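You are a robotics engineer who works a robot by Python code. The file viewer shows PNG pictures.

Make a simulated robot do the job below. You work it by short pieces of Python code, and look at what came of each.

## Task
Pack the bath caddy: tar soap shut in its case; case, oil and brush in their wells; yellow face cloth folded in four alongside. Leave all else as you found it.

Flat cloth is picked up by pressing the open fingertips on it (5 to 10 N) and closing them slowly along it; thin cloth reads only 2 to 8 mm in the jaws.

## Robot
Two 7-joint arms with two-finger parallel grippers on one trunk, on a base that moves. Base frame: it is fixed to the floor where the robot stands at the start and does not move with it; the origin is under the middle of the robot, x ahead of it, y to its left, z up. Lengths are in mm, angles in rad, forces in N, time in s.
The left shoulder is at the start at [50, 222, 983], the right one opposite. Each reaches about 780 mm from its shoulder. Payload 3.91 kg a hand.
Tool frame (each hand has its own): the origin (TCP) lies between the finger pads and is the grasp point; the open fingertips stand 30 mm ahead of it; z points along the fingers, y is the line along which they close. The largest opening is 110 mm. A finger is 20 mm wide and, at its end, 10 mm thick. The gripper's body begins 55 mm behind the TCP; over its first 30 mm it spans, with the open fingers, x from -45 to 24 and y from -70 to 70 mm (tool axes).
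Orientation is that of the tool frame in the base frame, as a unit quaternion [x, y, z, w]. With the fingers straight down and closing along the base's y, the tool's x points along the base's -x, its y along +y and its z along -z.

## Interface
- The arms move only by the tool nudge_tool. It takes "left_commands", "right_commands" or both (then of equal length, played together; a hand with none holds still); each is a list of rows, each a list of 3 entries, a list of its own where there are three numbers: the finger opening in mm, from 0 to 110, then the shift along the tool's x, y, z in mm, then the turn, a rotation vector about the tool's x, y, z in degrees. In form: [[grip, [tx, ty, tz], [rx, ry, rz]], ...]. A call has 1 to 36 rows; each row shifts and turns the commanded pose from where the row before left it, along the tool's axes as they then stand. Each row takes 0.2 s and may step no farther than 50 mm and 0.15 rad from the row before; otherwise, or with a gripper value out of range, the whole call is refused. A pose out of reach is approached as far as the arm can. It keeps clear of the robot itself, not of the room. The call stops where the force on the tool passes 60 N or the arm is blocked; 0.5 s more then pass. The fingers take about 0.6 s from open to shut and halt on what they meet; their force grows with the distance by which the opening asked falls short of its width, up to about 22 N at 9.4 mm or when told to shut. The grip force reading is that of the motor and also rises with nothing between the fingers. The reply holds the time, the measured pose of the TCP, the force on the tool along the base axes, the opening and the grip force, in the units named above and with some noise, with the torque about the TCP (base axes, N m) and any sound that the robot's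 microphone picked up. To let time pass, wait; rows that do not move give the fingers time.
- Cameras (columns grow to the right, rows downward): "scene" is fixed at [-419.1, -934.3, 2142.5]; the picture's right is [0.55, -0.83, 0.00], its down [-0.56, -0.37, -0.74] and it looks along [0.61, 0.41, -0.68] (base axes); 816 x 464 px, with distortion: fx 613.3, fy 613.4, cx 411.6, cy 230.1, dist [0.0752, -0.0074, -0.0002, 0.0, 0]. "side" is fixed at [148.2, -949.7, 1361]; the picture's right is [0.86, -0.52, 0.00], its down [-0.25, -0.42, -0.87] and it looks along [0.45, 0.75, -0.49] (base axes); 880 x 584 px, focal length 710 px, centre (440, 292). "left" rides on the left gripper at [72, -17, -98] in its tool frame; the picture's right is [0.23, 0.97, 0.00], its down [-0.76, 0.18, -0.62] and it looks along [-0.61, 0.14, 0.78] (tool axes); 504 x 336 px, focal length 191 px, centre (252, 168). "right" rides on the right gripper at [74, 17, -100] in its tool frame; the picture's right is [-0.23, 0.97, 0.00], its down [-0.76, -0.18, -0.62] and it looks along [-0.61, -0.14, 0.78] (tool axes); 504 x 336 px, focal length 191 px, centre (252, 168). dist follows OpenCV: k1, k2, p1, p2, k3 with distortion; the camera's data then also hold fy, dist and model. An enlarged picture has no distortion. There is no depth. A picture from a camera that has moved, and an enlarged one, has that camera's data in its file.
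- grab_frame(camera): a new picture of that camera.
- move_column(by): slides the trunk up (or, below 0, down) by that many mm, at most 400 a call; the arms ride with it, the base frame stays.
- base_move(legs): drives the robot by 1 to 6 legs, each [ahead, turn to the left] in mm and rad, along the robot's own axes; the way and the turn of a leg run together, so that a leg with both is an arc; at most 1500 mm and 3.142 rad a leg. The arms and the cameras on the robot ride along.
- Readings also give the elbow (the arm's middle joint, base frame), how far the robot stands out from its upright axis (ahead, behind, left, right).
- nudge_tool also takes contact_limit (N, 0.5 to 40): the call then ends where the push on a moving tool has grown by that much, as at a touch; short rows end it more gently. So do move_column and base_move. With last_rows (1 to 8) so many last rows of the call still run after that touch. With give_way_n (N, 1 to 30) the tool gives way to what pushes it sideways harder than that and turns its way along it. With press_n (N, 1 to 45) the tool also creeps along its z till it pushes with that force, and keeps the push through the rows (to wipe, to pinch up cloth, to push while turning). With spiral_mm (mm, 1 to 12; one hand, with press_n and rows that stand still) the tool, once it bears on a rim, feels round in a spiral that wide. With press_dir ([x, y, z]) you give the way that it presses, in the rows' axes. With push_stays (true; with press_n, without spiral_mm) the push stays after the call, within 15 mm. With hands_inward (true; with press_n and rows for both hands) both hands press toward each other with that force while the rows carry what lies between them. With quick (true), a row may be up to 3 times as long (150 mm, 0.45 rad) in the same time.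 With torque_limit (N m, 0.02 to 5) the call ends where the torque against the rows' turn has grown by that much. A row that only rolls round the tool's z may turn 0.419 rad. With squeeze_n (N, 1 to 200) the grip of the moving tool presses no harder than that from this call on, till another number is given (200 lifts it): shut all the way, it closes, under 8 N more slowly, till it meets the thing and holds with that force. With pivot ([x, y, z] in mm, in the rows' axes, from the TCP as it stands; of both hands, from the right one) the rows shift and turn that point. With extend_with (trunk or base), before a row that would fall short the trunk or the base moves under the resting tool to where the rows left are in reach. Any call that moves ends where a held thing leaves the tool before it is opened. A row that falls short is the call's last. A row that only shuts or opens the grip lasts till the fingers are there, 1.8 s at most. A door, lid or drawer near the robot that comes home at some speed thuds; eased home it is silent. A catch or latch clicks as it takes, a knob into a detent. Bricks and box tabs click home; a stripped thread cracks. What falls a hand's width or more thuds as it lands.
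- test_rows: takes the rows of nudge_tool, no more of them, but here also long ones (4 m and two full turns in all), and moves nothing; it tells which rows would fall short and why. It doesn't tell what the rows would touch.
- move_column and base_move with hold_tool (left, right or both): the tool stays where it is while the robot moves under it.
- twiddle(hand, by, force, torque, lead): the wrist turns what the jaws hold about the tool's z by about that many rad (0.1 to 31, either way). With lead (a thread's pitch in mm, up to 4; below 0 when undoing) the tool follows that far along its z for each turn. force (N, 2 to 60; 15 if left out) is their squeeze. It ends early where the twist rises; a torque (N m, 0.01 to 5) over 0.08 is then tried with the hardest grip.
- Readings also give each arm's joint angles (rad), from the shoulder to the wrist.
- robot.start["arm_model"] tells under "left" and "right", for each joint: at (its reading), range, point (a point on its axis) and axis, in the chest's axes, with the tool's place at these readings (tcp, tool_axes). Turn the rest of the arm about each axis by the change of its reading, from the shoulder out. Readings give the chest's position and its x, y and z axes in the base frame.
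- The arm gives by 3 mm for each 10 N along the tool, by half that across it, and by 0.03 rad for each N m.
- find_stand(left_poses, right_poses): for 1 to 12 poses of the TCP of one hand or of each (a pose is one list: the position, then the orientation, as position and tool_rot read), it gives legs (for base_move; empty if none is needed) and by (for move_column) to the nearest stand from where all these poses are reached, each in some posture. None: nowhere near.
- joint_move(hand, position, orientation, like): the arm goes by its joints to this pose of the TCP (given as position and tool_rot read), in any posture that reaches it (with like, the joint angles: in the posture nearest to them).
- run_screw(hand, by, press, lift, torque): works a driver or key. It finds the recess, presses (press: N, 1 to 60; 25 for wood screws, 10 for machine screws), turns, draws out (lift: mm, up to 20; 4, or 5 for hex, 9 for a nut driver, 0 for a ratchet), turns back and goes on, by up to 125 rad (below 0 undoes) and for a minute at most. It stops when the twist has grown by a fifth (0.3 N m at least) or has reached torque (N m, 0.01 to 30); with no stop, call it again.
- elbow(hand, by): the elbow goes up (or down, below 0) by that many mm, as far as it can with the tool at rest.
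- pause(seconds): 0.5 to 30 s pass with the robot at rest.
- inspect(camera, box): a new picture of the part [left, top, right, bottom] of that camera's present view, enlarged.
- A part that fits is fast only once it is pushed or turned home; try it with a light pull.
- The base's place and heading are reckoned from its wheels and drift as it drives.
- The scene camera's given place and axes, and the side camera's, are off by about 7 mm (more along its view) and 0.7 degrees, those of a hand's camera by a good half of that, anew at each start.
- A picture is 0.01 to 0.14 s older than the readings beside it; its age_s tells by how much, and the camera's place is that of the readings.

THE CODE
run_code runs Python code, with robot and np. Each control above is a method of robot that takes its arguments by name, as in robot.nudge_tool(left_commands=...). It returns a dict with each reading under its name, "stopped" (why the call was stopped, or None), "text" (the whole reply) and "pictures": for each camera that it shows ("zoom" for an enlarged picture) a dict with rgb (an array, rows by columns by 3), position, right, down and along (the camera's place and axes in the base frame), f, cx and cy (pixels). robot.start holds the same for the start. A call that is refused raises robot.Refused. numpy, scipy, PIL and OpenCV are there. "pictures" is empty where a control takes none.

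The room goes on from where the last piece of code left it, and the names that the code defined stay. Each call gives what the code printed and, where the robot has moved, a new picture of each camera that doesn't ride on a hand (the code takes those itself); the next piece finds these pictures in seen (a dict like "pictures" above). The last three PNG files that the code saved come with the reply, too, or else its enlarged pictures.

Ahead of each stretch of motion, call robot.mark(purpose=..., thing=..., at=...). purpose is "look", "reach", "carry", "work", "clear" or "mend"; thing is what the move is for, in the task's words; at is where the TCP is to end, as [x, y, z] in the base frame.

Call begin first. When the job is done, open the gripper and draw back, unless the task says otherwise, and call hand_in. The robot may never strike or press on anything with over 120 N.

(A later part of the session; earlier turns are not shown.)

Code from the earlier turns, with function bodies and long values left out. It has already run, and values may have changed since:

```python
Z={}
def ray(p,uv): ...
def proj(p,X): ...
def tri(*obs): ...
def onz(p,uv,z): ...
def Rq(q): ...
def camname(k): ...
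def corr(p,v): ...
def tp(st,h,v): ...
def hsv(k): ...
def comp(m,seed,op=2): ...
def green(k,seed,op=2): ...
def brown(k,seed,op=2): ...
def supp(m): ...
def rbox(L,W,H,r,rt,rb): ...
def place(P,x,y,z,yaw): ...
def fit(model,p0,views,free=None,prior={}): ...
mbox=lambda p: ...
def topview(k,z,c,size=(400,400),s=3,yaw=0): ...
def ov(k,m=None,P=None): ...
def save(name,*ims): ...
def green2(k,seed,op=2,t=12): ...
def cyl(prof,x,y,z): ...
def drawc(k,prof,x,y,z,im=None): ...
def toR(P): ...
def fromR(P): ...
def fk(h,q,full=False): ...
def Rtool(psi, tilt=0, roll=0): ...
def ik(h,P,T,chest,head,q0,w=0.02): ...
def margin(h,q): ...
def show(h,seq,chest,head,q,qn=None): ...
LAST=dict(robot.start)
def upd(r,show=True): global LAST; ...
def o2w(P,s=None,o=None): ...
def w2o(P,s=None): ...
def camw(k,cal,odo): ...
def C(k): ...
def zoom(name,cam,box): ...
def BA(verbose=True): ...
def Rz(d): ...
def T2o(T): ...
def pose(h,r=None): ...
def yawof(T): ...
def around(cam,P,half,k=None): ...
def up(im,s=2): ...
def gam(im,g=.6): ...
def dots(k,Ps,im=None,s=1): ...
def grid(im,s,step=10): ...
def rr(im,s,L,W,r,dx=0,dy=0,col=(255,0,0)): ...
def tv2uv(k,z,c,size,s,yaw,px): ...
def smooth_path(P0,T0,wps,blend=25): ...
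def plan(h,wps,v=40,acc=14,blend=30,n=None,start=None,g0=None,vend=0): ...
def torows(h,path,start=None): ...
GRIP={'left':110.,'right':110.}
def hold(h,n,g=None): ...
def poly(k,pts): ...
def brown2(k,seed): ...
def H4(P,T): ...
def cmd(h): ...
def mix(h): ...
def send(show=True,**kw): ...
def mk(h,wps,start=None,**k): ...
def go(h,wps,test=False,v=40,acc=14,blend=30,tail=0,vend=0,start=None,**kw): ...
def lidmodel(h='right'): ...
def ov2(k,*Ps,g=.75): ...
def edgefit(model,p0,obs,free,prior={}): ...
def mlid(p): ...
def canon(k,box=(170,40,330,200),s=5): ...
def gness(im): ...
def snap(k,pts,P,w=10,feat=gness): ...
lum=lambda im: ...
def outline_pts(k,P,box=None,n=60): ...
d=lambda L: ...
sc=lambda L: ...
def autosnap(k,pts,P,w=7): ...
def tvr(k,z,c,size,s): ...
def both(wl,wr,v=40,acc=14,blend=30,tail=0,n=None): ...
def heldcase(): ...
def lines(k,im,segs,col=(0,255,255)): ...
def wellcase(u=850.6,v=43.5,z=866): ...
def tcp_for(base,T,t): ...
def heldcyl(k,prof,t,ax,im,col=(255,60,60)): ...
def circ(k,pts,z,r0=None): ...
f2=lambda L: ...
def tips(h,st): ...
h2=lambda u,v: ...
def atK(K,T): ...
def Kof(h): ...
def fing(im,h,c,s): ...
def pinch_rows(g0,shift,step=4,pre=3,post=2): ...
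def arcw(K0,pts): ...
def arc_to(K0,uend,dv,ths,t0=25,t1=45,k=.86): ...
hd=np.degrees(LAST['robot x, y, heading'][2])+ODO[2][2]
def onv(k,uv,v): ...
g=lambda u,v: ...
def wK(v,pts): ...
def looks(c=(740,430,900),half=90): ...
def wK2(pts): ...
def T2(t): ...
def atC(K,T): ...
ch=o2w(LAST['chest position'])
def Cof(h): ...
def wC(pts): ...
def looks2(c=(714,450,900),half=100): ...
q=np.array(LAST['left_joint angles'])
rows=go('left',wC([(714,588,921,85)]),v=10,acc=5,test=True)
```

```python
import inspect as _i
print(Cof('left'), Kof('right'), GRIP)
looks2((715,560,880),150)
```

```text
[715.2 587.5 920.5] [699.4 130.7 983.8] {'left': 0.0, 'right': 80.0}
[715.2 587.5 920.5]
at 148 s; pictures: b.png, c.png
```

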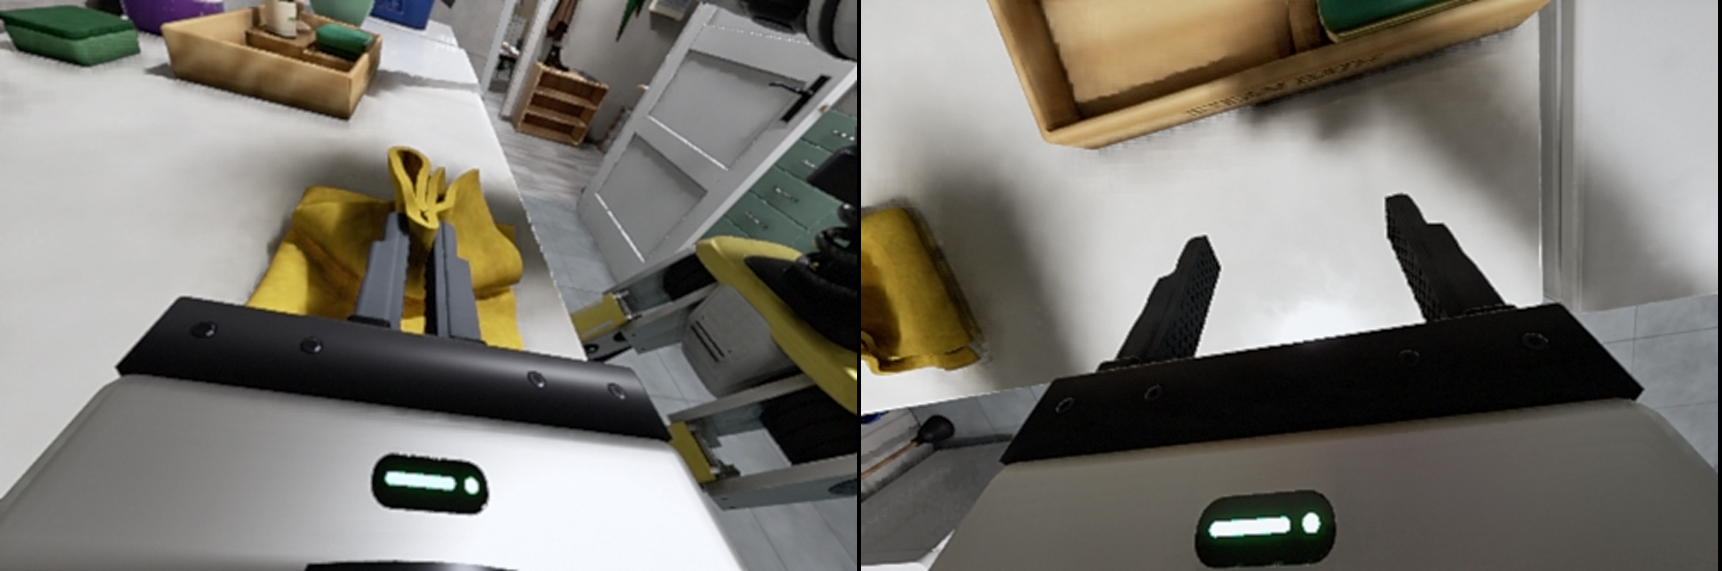

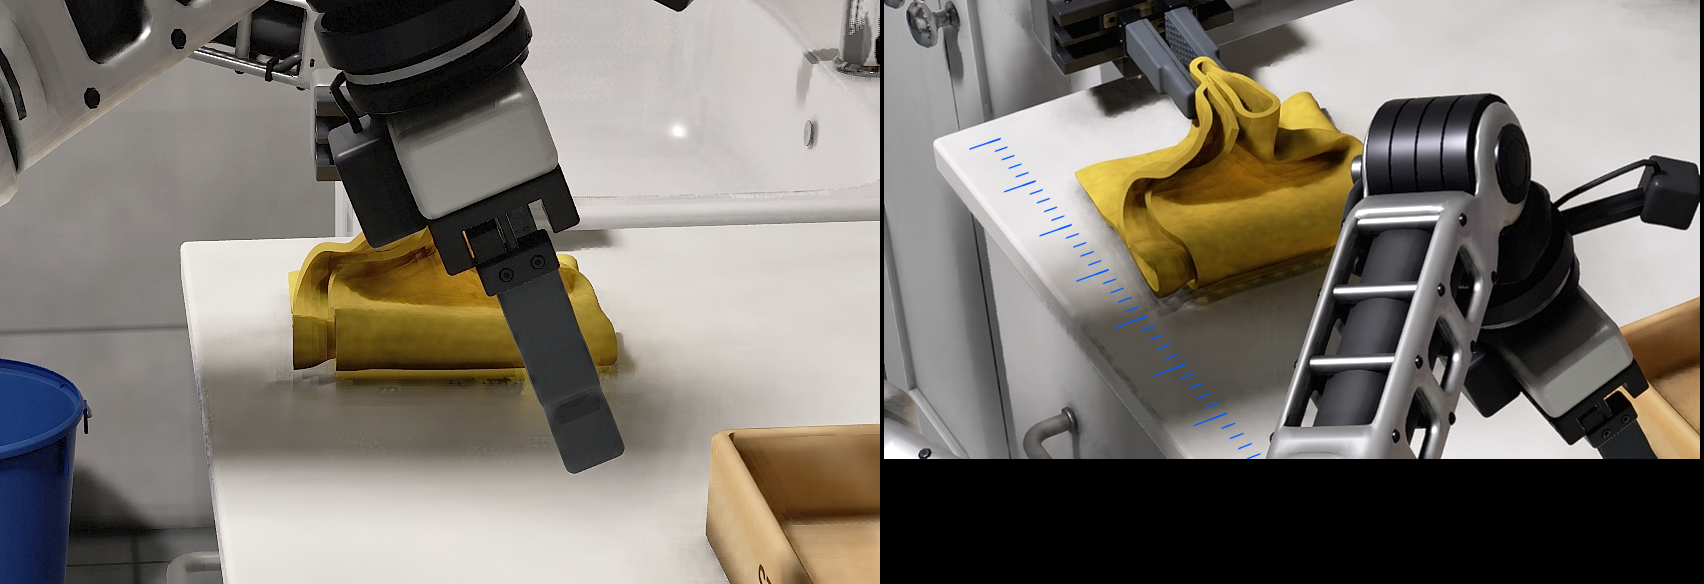

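```python
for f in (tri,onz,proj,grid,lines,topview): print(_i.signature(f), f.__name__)
print(toR(tri([(C('s22'),(274,296)),(C('d23'),(293,369))])[0]) if False else '')
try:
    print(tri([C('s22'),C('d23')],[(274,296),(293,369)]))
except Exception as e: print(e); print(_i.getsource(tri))
for z in (860,866,872):
    print(z,'crease near',toR(onz(C('s22'),(274,296),z)),toR(onz(C('d23'),(293,369),z)),'corner',toR(onz(C('s22'),(192,172),z)),toR(onz(C('d23'),(289,272),z)),'far corner',toR(onz(C('s22'),(425,92),z)),toR(onz(C('d23'),(575,255),z)))
around('scene',fromR([714,560,890]),70,'s24')
save('a.png',up(gam(Z['s24']['rgb'],.8),1.8))
```

```text
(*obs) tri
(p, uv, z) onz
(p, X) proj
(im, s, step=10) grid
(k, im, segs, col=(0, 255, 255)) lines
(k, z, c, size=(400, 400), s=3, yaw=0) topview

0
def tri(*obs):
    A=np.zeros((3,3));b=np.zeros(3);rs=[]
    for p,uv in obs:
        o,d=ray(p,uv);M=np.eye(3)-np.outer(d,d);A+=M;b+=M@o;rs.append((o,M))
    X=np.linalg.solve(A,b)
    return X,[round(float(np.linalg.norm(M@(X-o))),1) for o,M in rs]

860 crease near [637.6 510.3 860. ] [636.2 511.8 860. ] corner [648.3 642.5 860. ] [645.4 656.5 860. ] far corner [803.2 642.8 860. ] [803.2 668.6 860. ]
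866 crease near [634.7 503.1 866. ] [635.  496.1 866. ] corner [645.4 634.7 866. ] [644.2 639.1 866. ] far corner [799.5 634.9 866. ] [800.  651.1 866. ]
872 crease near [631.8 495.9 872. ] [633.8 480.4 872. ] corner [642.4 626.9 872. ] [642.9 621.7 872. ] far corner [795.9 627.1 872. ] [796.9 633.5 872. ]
at 148 s; pictures: a.png
```

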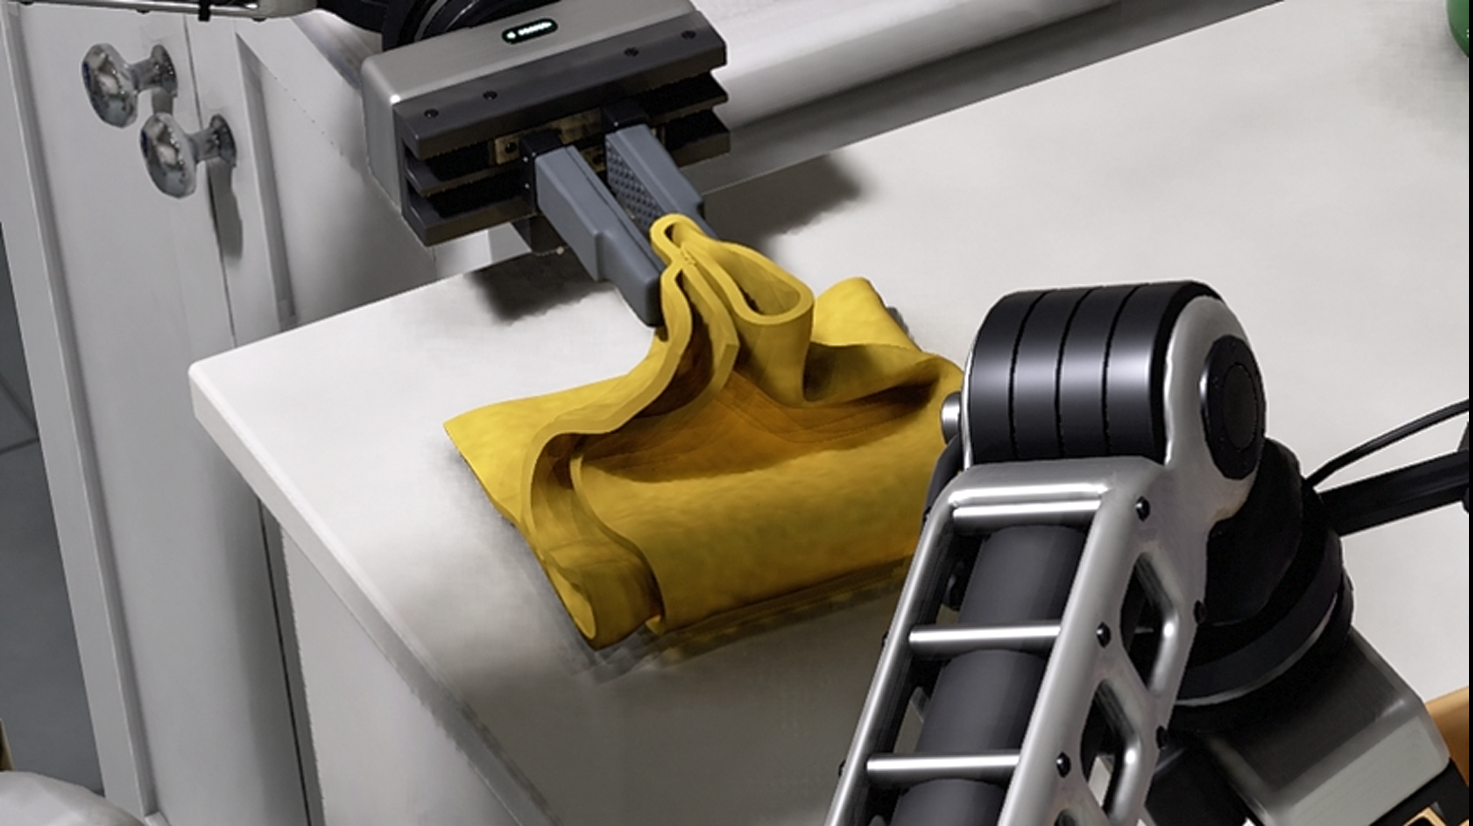

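```python
robot.mark(purpose='work',thing='fold the yellow face cloth in four',at=w2o(atC([715,566,922],T2(85))).tolist())
r=go('left',wC([(715,566,922,85)]),v=12,acc=6)
looks2((715,560,880),150)
around('scene',fromR([714,560,890]),70,'s24')
save('a.png',up(gam(Z['s24']['rgb'],.8),1.8))
```

```text
left 4 rows; world [900.1 237.8 922.8] room [715.3 595.9 922.8] yaw 64.4 zaxis [-0.431, -0.898, -0.088] F [-0.3, 1.0, -0.2] tq [0.01, -0.03, 0.0] gap 9.8 20.7 q [0.78, 0.97, -1.02, 1.56, -0.44, 1.08, -1.67]
left joints allow a turn about the tool's z of: [1.745, -5.411] | stops so far: 1 t 148.8
   meas-cmd [ 0.  -0.  -1.8] 0.0054
[715.  566.  920.2]
at 149 s; pictures: scene, side, b.png, c.png, a.png
```

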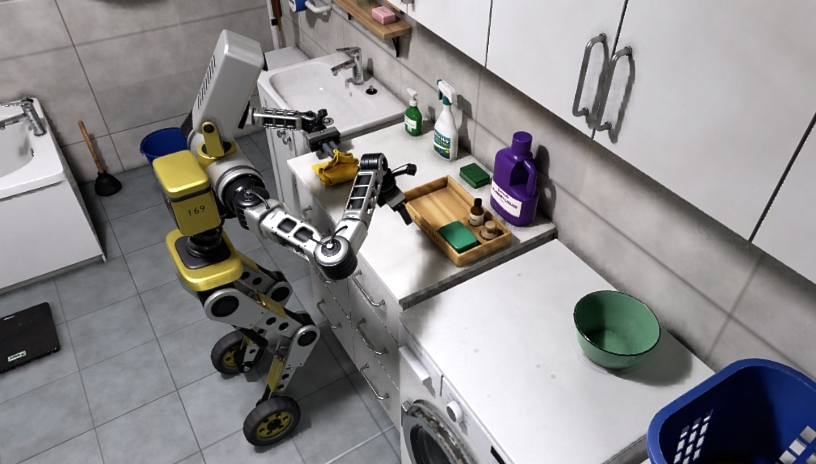

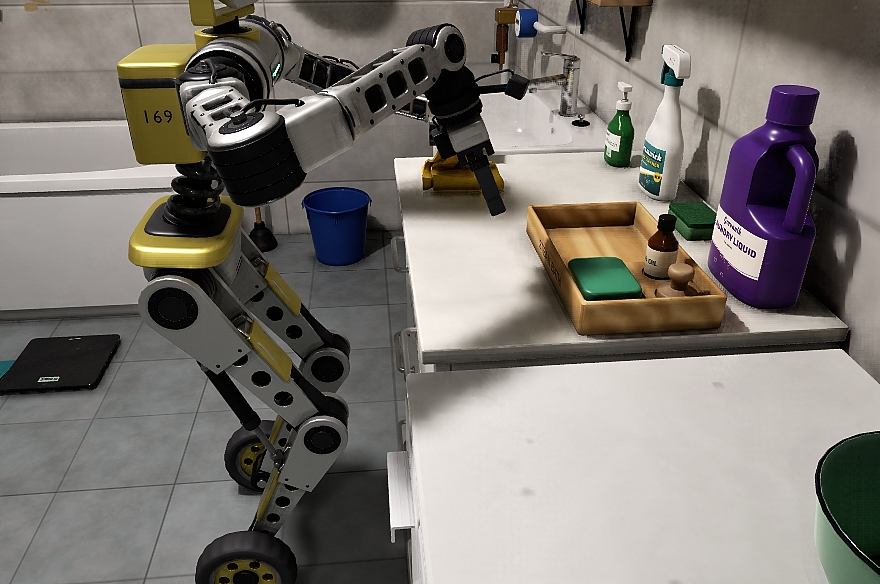

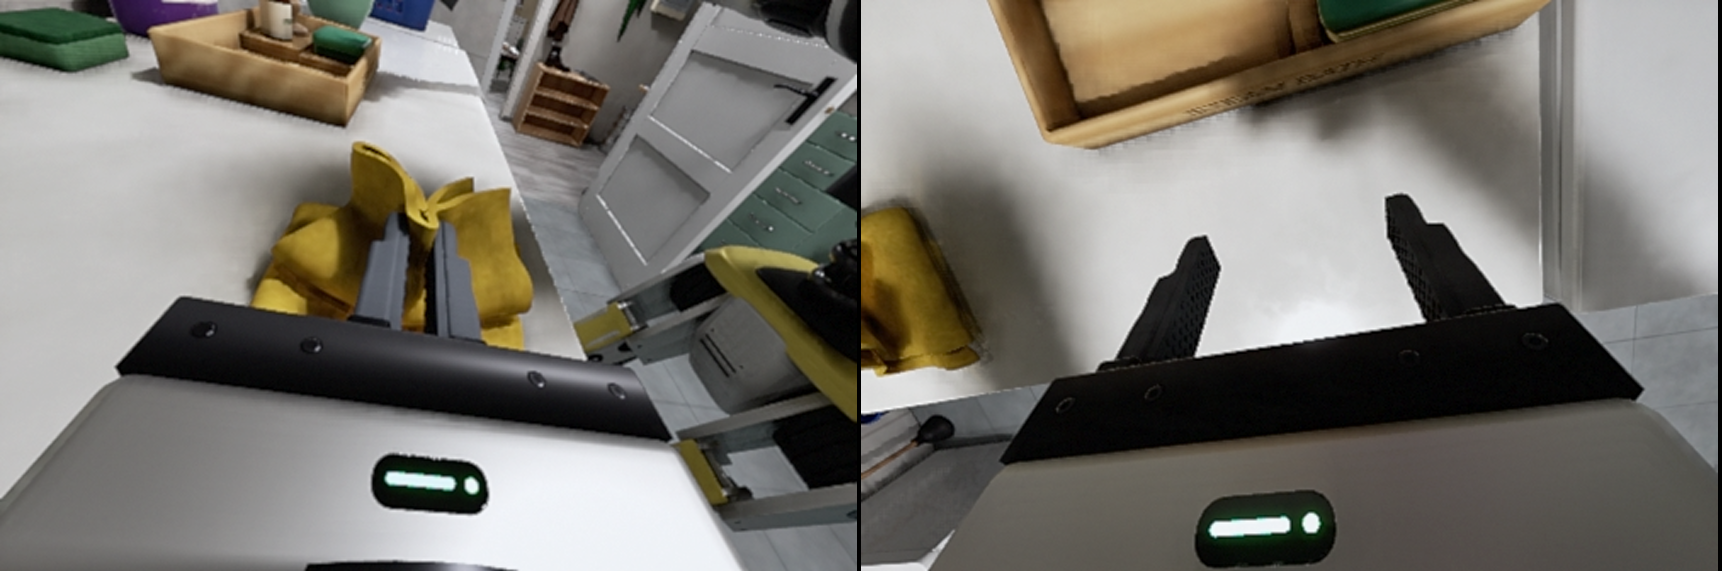

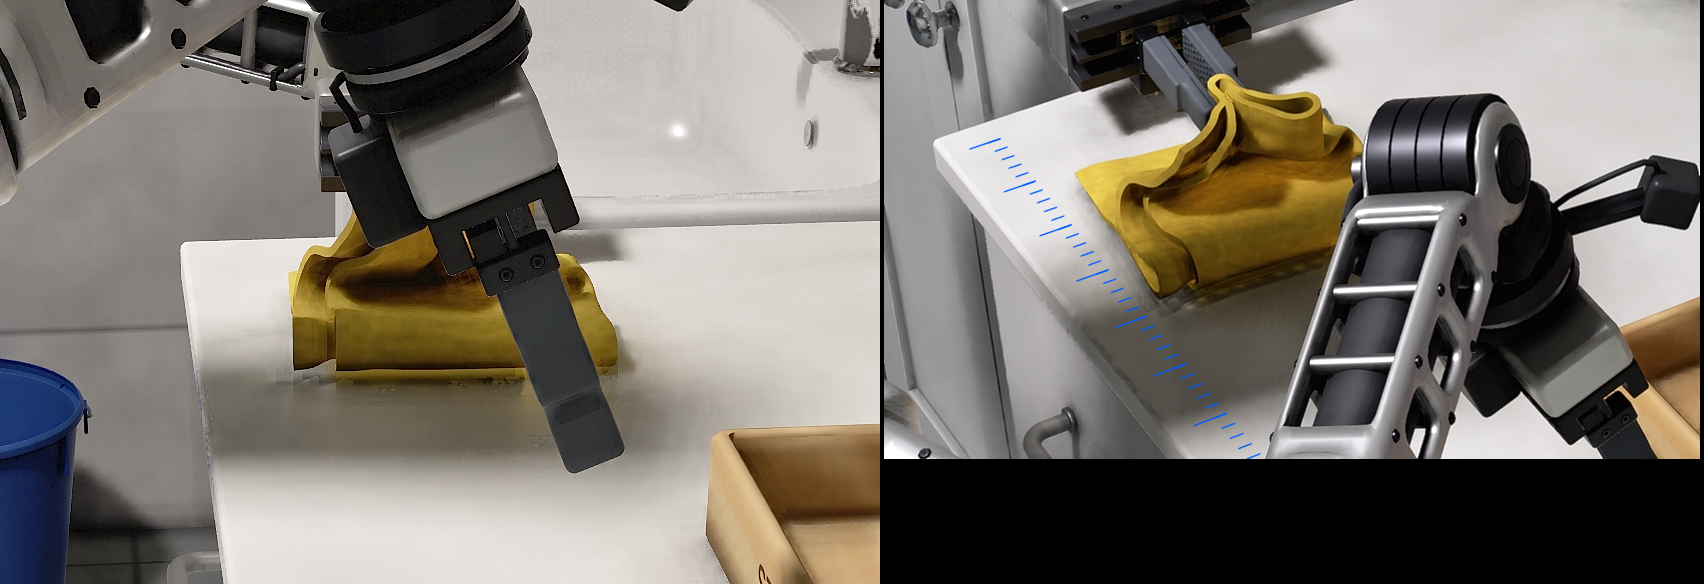

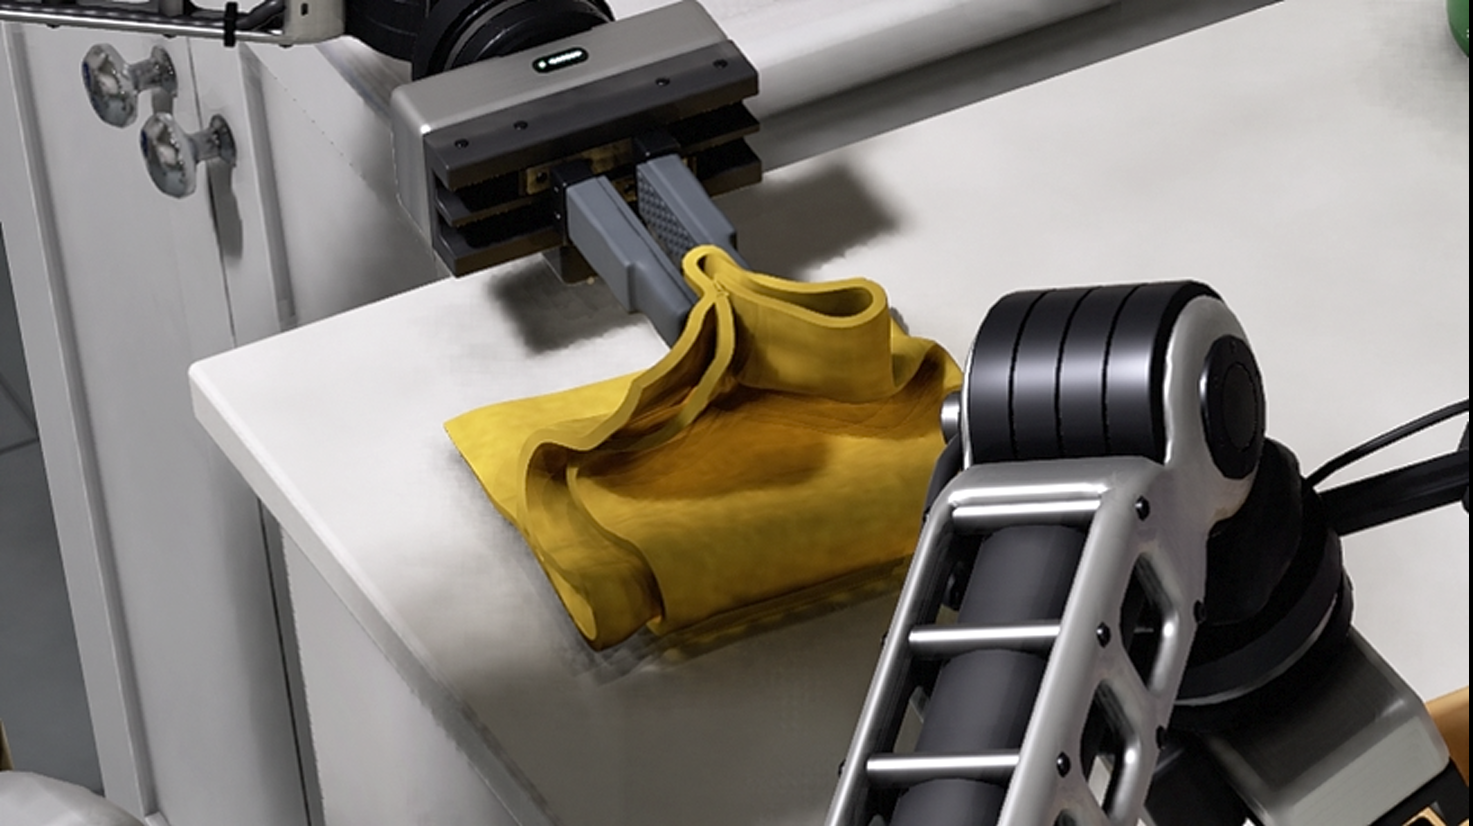

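```python
robot.mark(purpose='mend',thing='even the second fold of the yellow face cloth',at=w2o(atC([505,0,0],T2(85))*0+atC([715,505,953],T2(85))).tolist())
r=go('left',wC([(715,548,948,85),(715,505,953,85)]),v=16,acc=7,blend=15)
looks2((715,520,900),150)
around('scene',fromR([714,560,890]),70,'s24')
save('a.png',up(gam(Z['s24']['rgb'],.8),1.8))
```

```text
left 7 rows; world [873.8 181.3 955.8] room [715.3 533.5 955.8] yaw 64.3 zaxis [-0.432, -0.898, -0.087] F [0.9, 0.2, 0.2] tq [0.01, -0.05, 0.0] gap 9.8 21.2 q [0.88, 0.9, -1.08, 1.68, -0.5, 0.9, -1.54]
left joints allow a turn about the tool's z of: [1.745, -5.411] | stops so far: 1 t 150.8
   meas-cmd [-0.5 -1.2  0.2] 0.005
[715.  503.7 953.2]
at 151 s; pictures: scene, side, b.png, c.png, a.png
```

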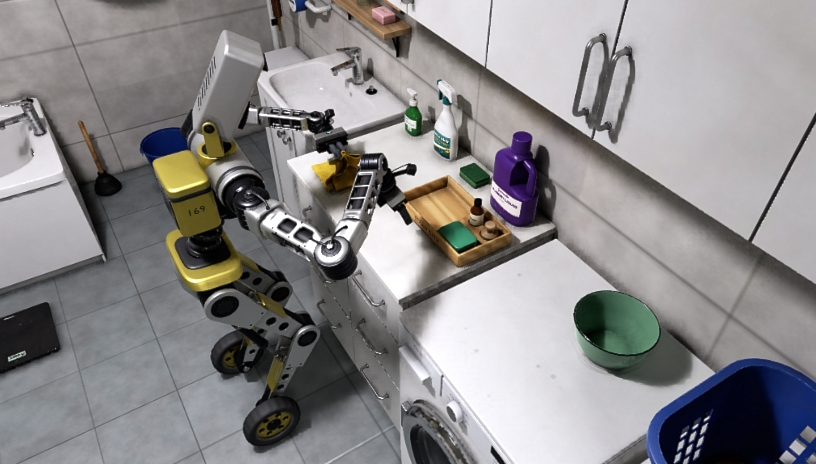

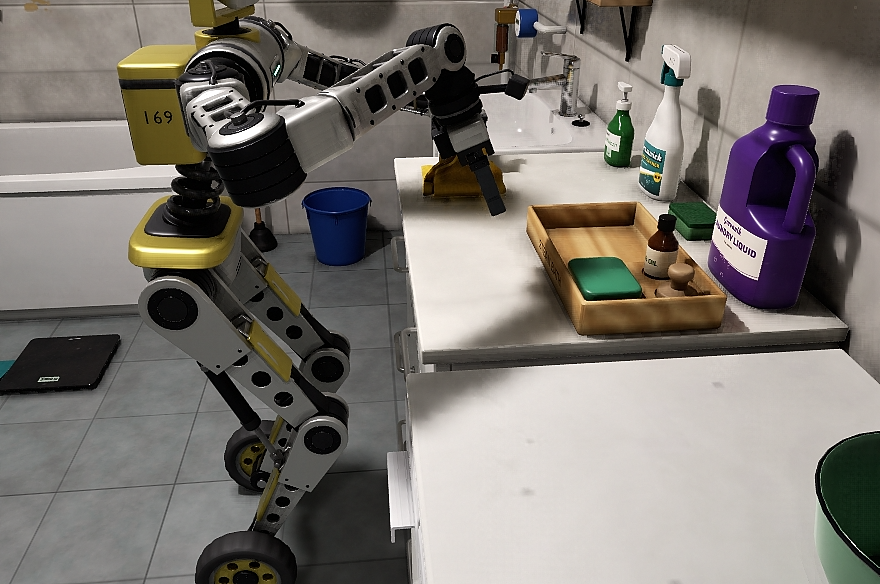

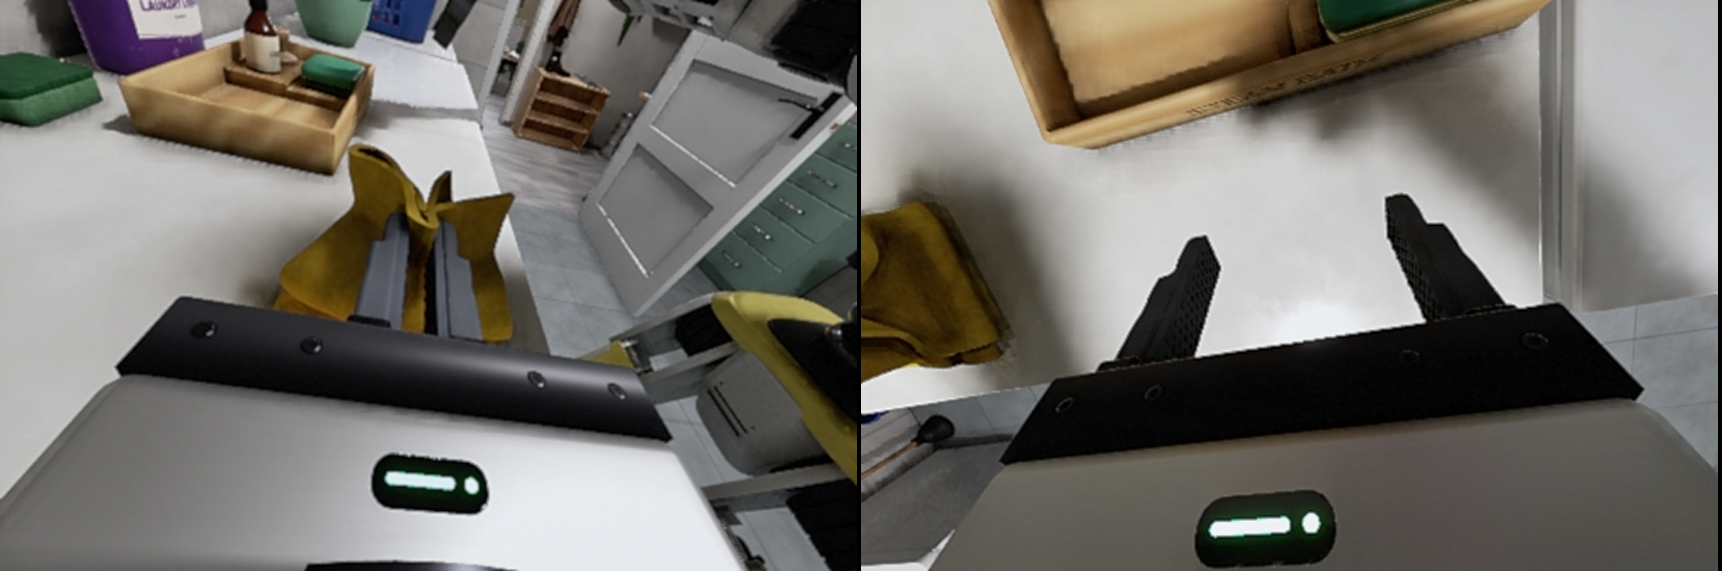

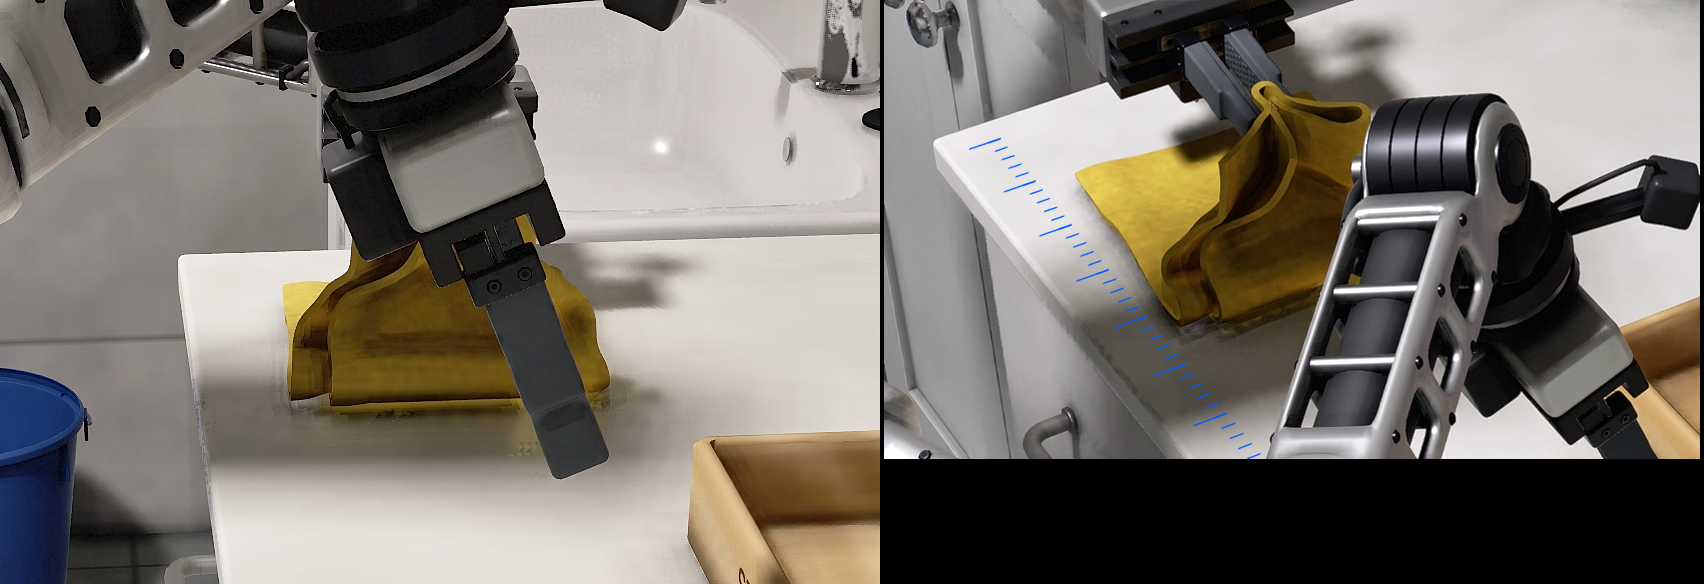

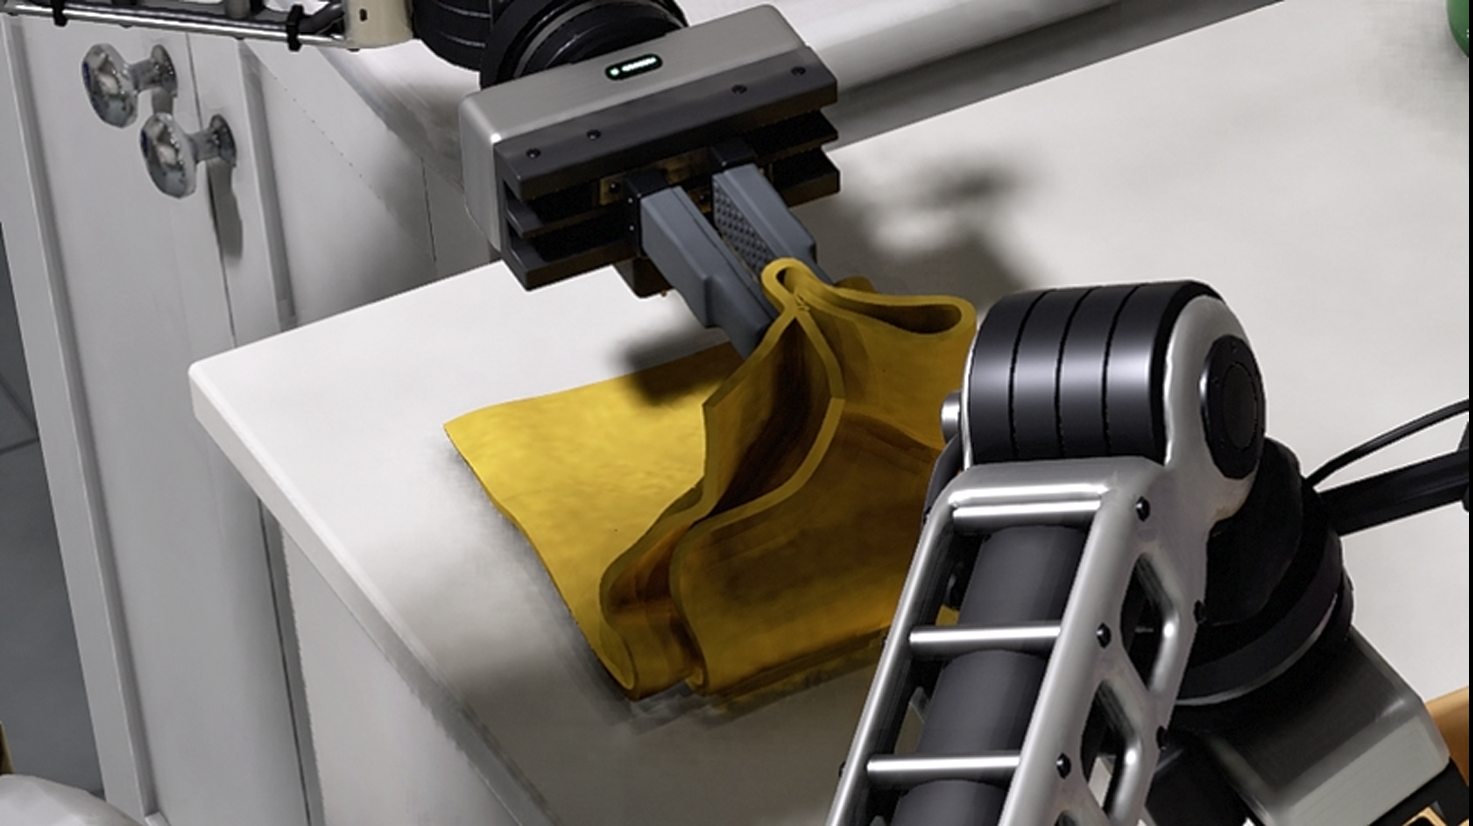

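```python
robot.mark(purpose='work',thing='fold the yellow face cloth in four',at=w2o(atC([715,563,918],T2(85))).tolist())
r=go('left',wC([(715,538,940,85),(715,563,918,85)]),v=16,acc=7,blend=15)
looks2((715,560,880),150)
around('scene',fromR([714,560,890]),70,'s24')
save('a.png',up(gam(Z['s24']['rgb'],.8),1.8))
```

```text
left 7 rows; world [898.7 234.8 919.1] room [715.3 592.6 919.1] yaw 64.5 zaxis [-0.429, -0.899, -0.086] F [0.2, 0.8, 0.4] tq [-0.04, -0.05, 0.02] gap 9.8 21.1 q [0.78, 0.96, -1.03, 1.56, -0.44, 1.07, -1.68]
left joints allow a turn about the tool's z of: [1.745, -5.411] | stops so far: 1 t 153.0
   meas-cmd [-0.1 -0.3 -1.5] 0.0046
[715.1 562.7 916.5]
at 153 s; pictures: scene, side, b.png, c.png, a.png
```

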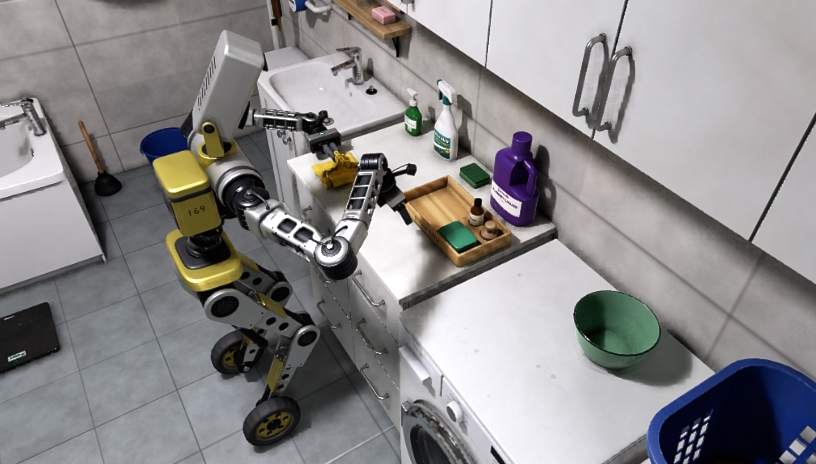

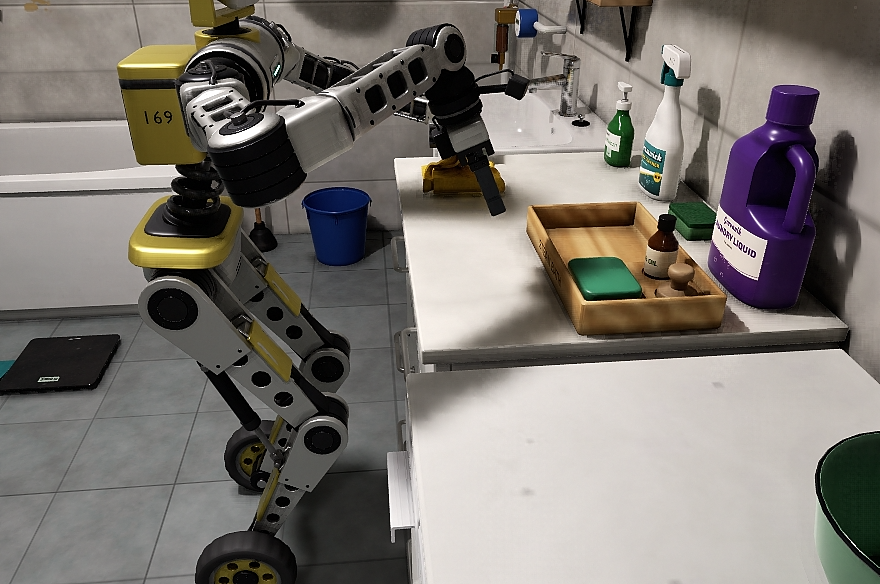

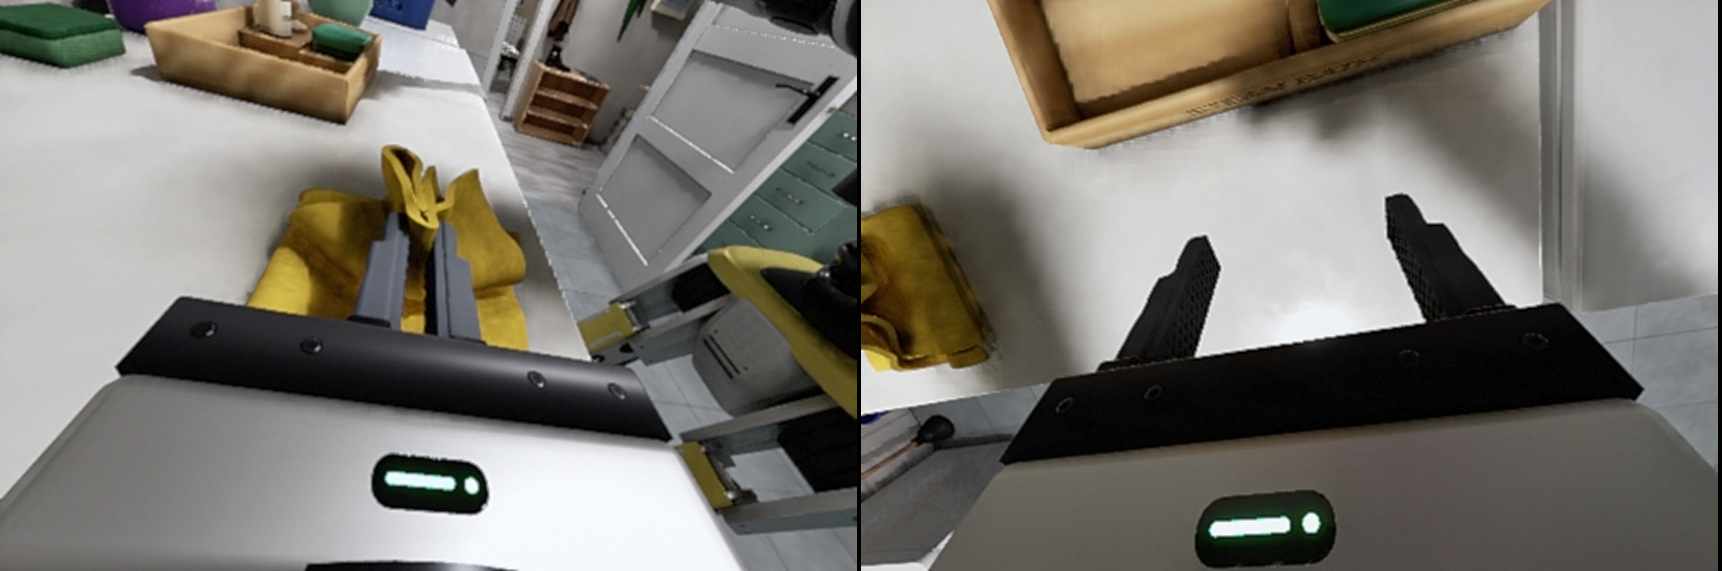

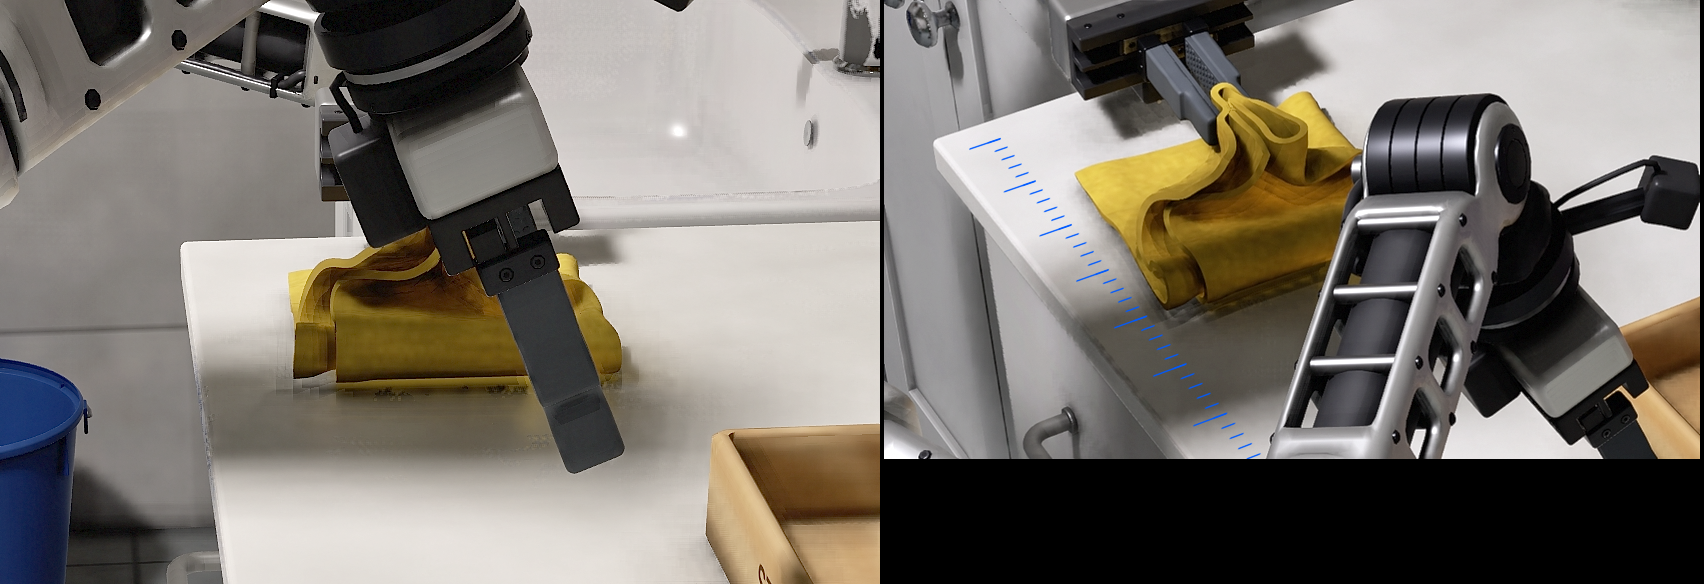

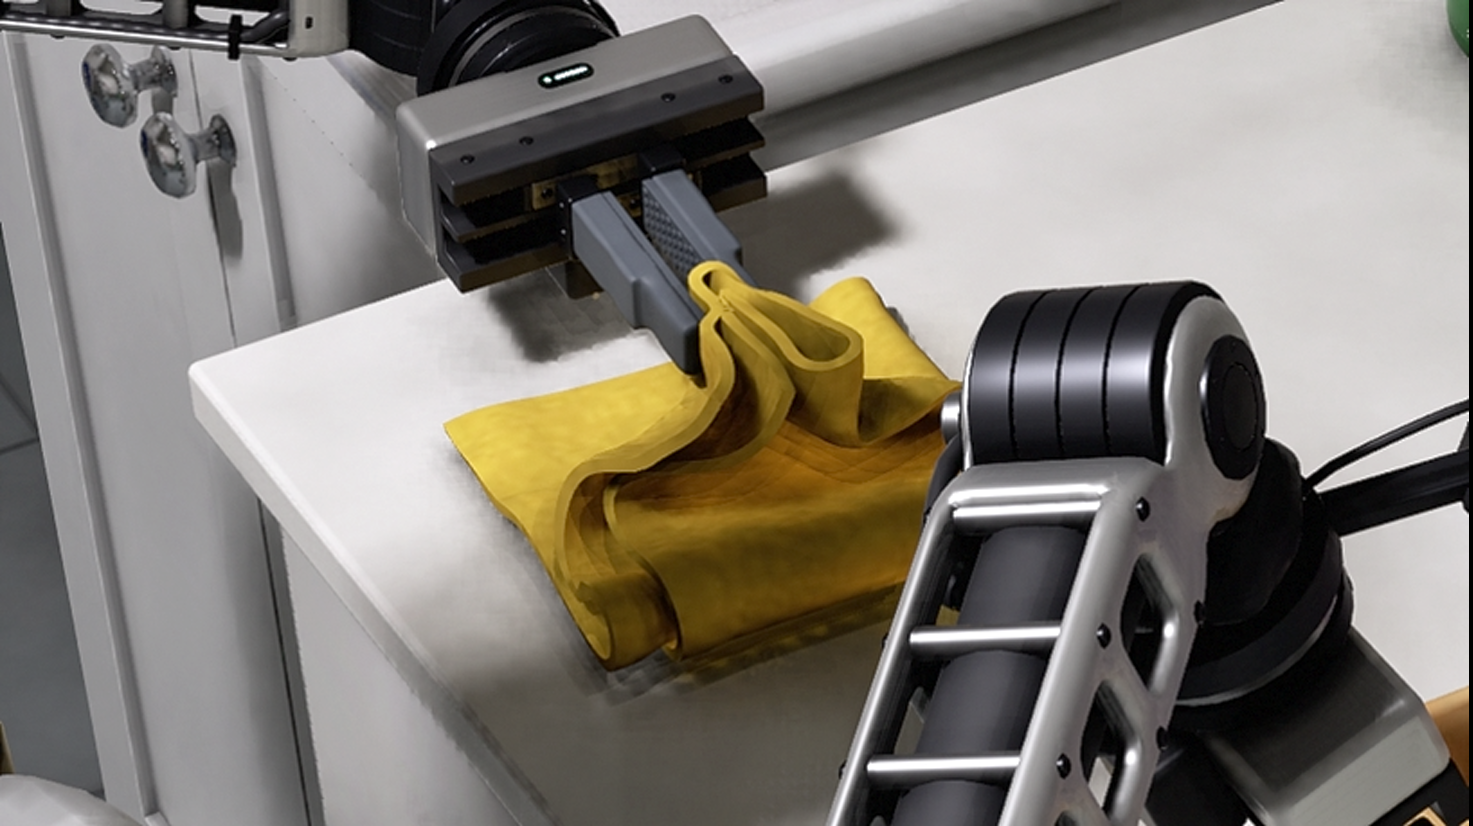

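```python
T=T2(85)
robot.mark(purpose='clear',thing='yellow face cloth',at=w2o(atC([715,690,945],T2(78))).tolist())
wp=[(atC([715,640,922],T),T,40),(atC([715,690,945],T2(78)),T2(78),45)]
GRIP['left']=24.0
rows=[[17,[0,0,0],[0,0,0]],[24,[0,0,0],[0,0,0]]]+mk('left',wp,v=26,acc=7,blend=20)
print(np.array([[r[0]]+list(r[1]) for r in rows]).round(1))
print(robot.test_rows(left_commands=rows)['text'])
r=send(left_commands=rows)
looks2((715,560,880),150)
around('scene',fromR([714,560,890]),70,'s24')
save('a.png',up(gam(Z['s24']['rgb'],.8),1.8))
```

```text
[[ 17.    0.    0.    0. ]
 [ 24.    0.    0.    0. ]
 [ 24.9  -0.2   0.   -4.5]
 [ 27.2  -0.4   0.1 -10.8]
 [ 30.7  -0.6   0.2 -17.2]
 [ 35.6  -0.8   0.2 -23.6]
 [ 40.2   1.6   0.2 -23.2]
 [ 42.3   7.5   0.2 -21.4]
 [ 43.8   5.7   0.1 -15.6]
 [ 44.7   3.2   0.1  -9.7]
 [ 45.    1.1   0.   -3.7]]
every row is in reach
left 11 rows; world [952.3 349.6 949.3] room [715.3 719.3 949.3] yaw 64.3 zaxis [-0.424, -0.881, -0.21] F [0.4, 0.3, 0.1] tq [0.02, 0.0, -0.02] gap 44.6 0.0 q [0.88, 1.16, -1.0, 1.39, -0.44, 1.39, -1.66]
left joints allow a turn about the tool's z of: [1.571, -4.887] | stops so far: 1 t 161.2
   meas-cmd [ 0.1 -0.1 -1.9] 0.0039
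[715. 690. 943.]
at 161 s; pictures: scene, side, b.png, c.png, a.png
```

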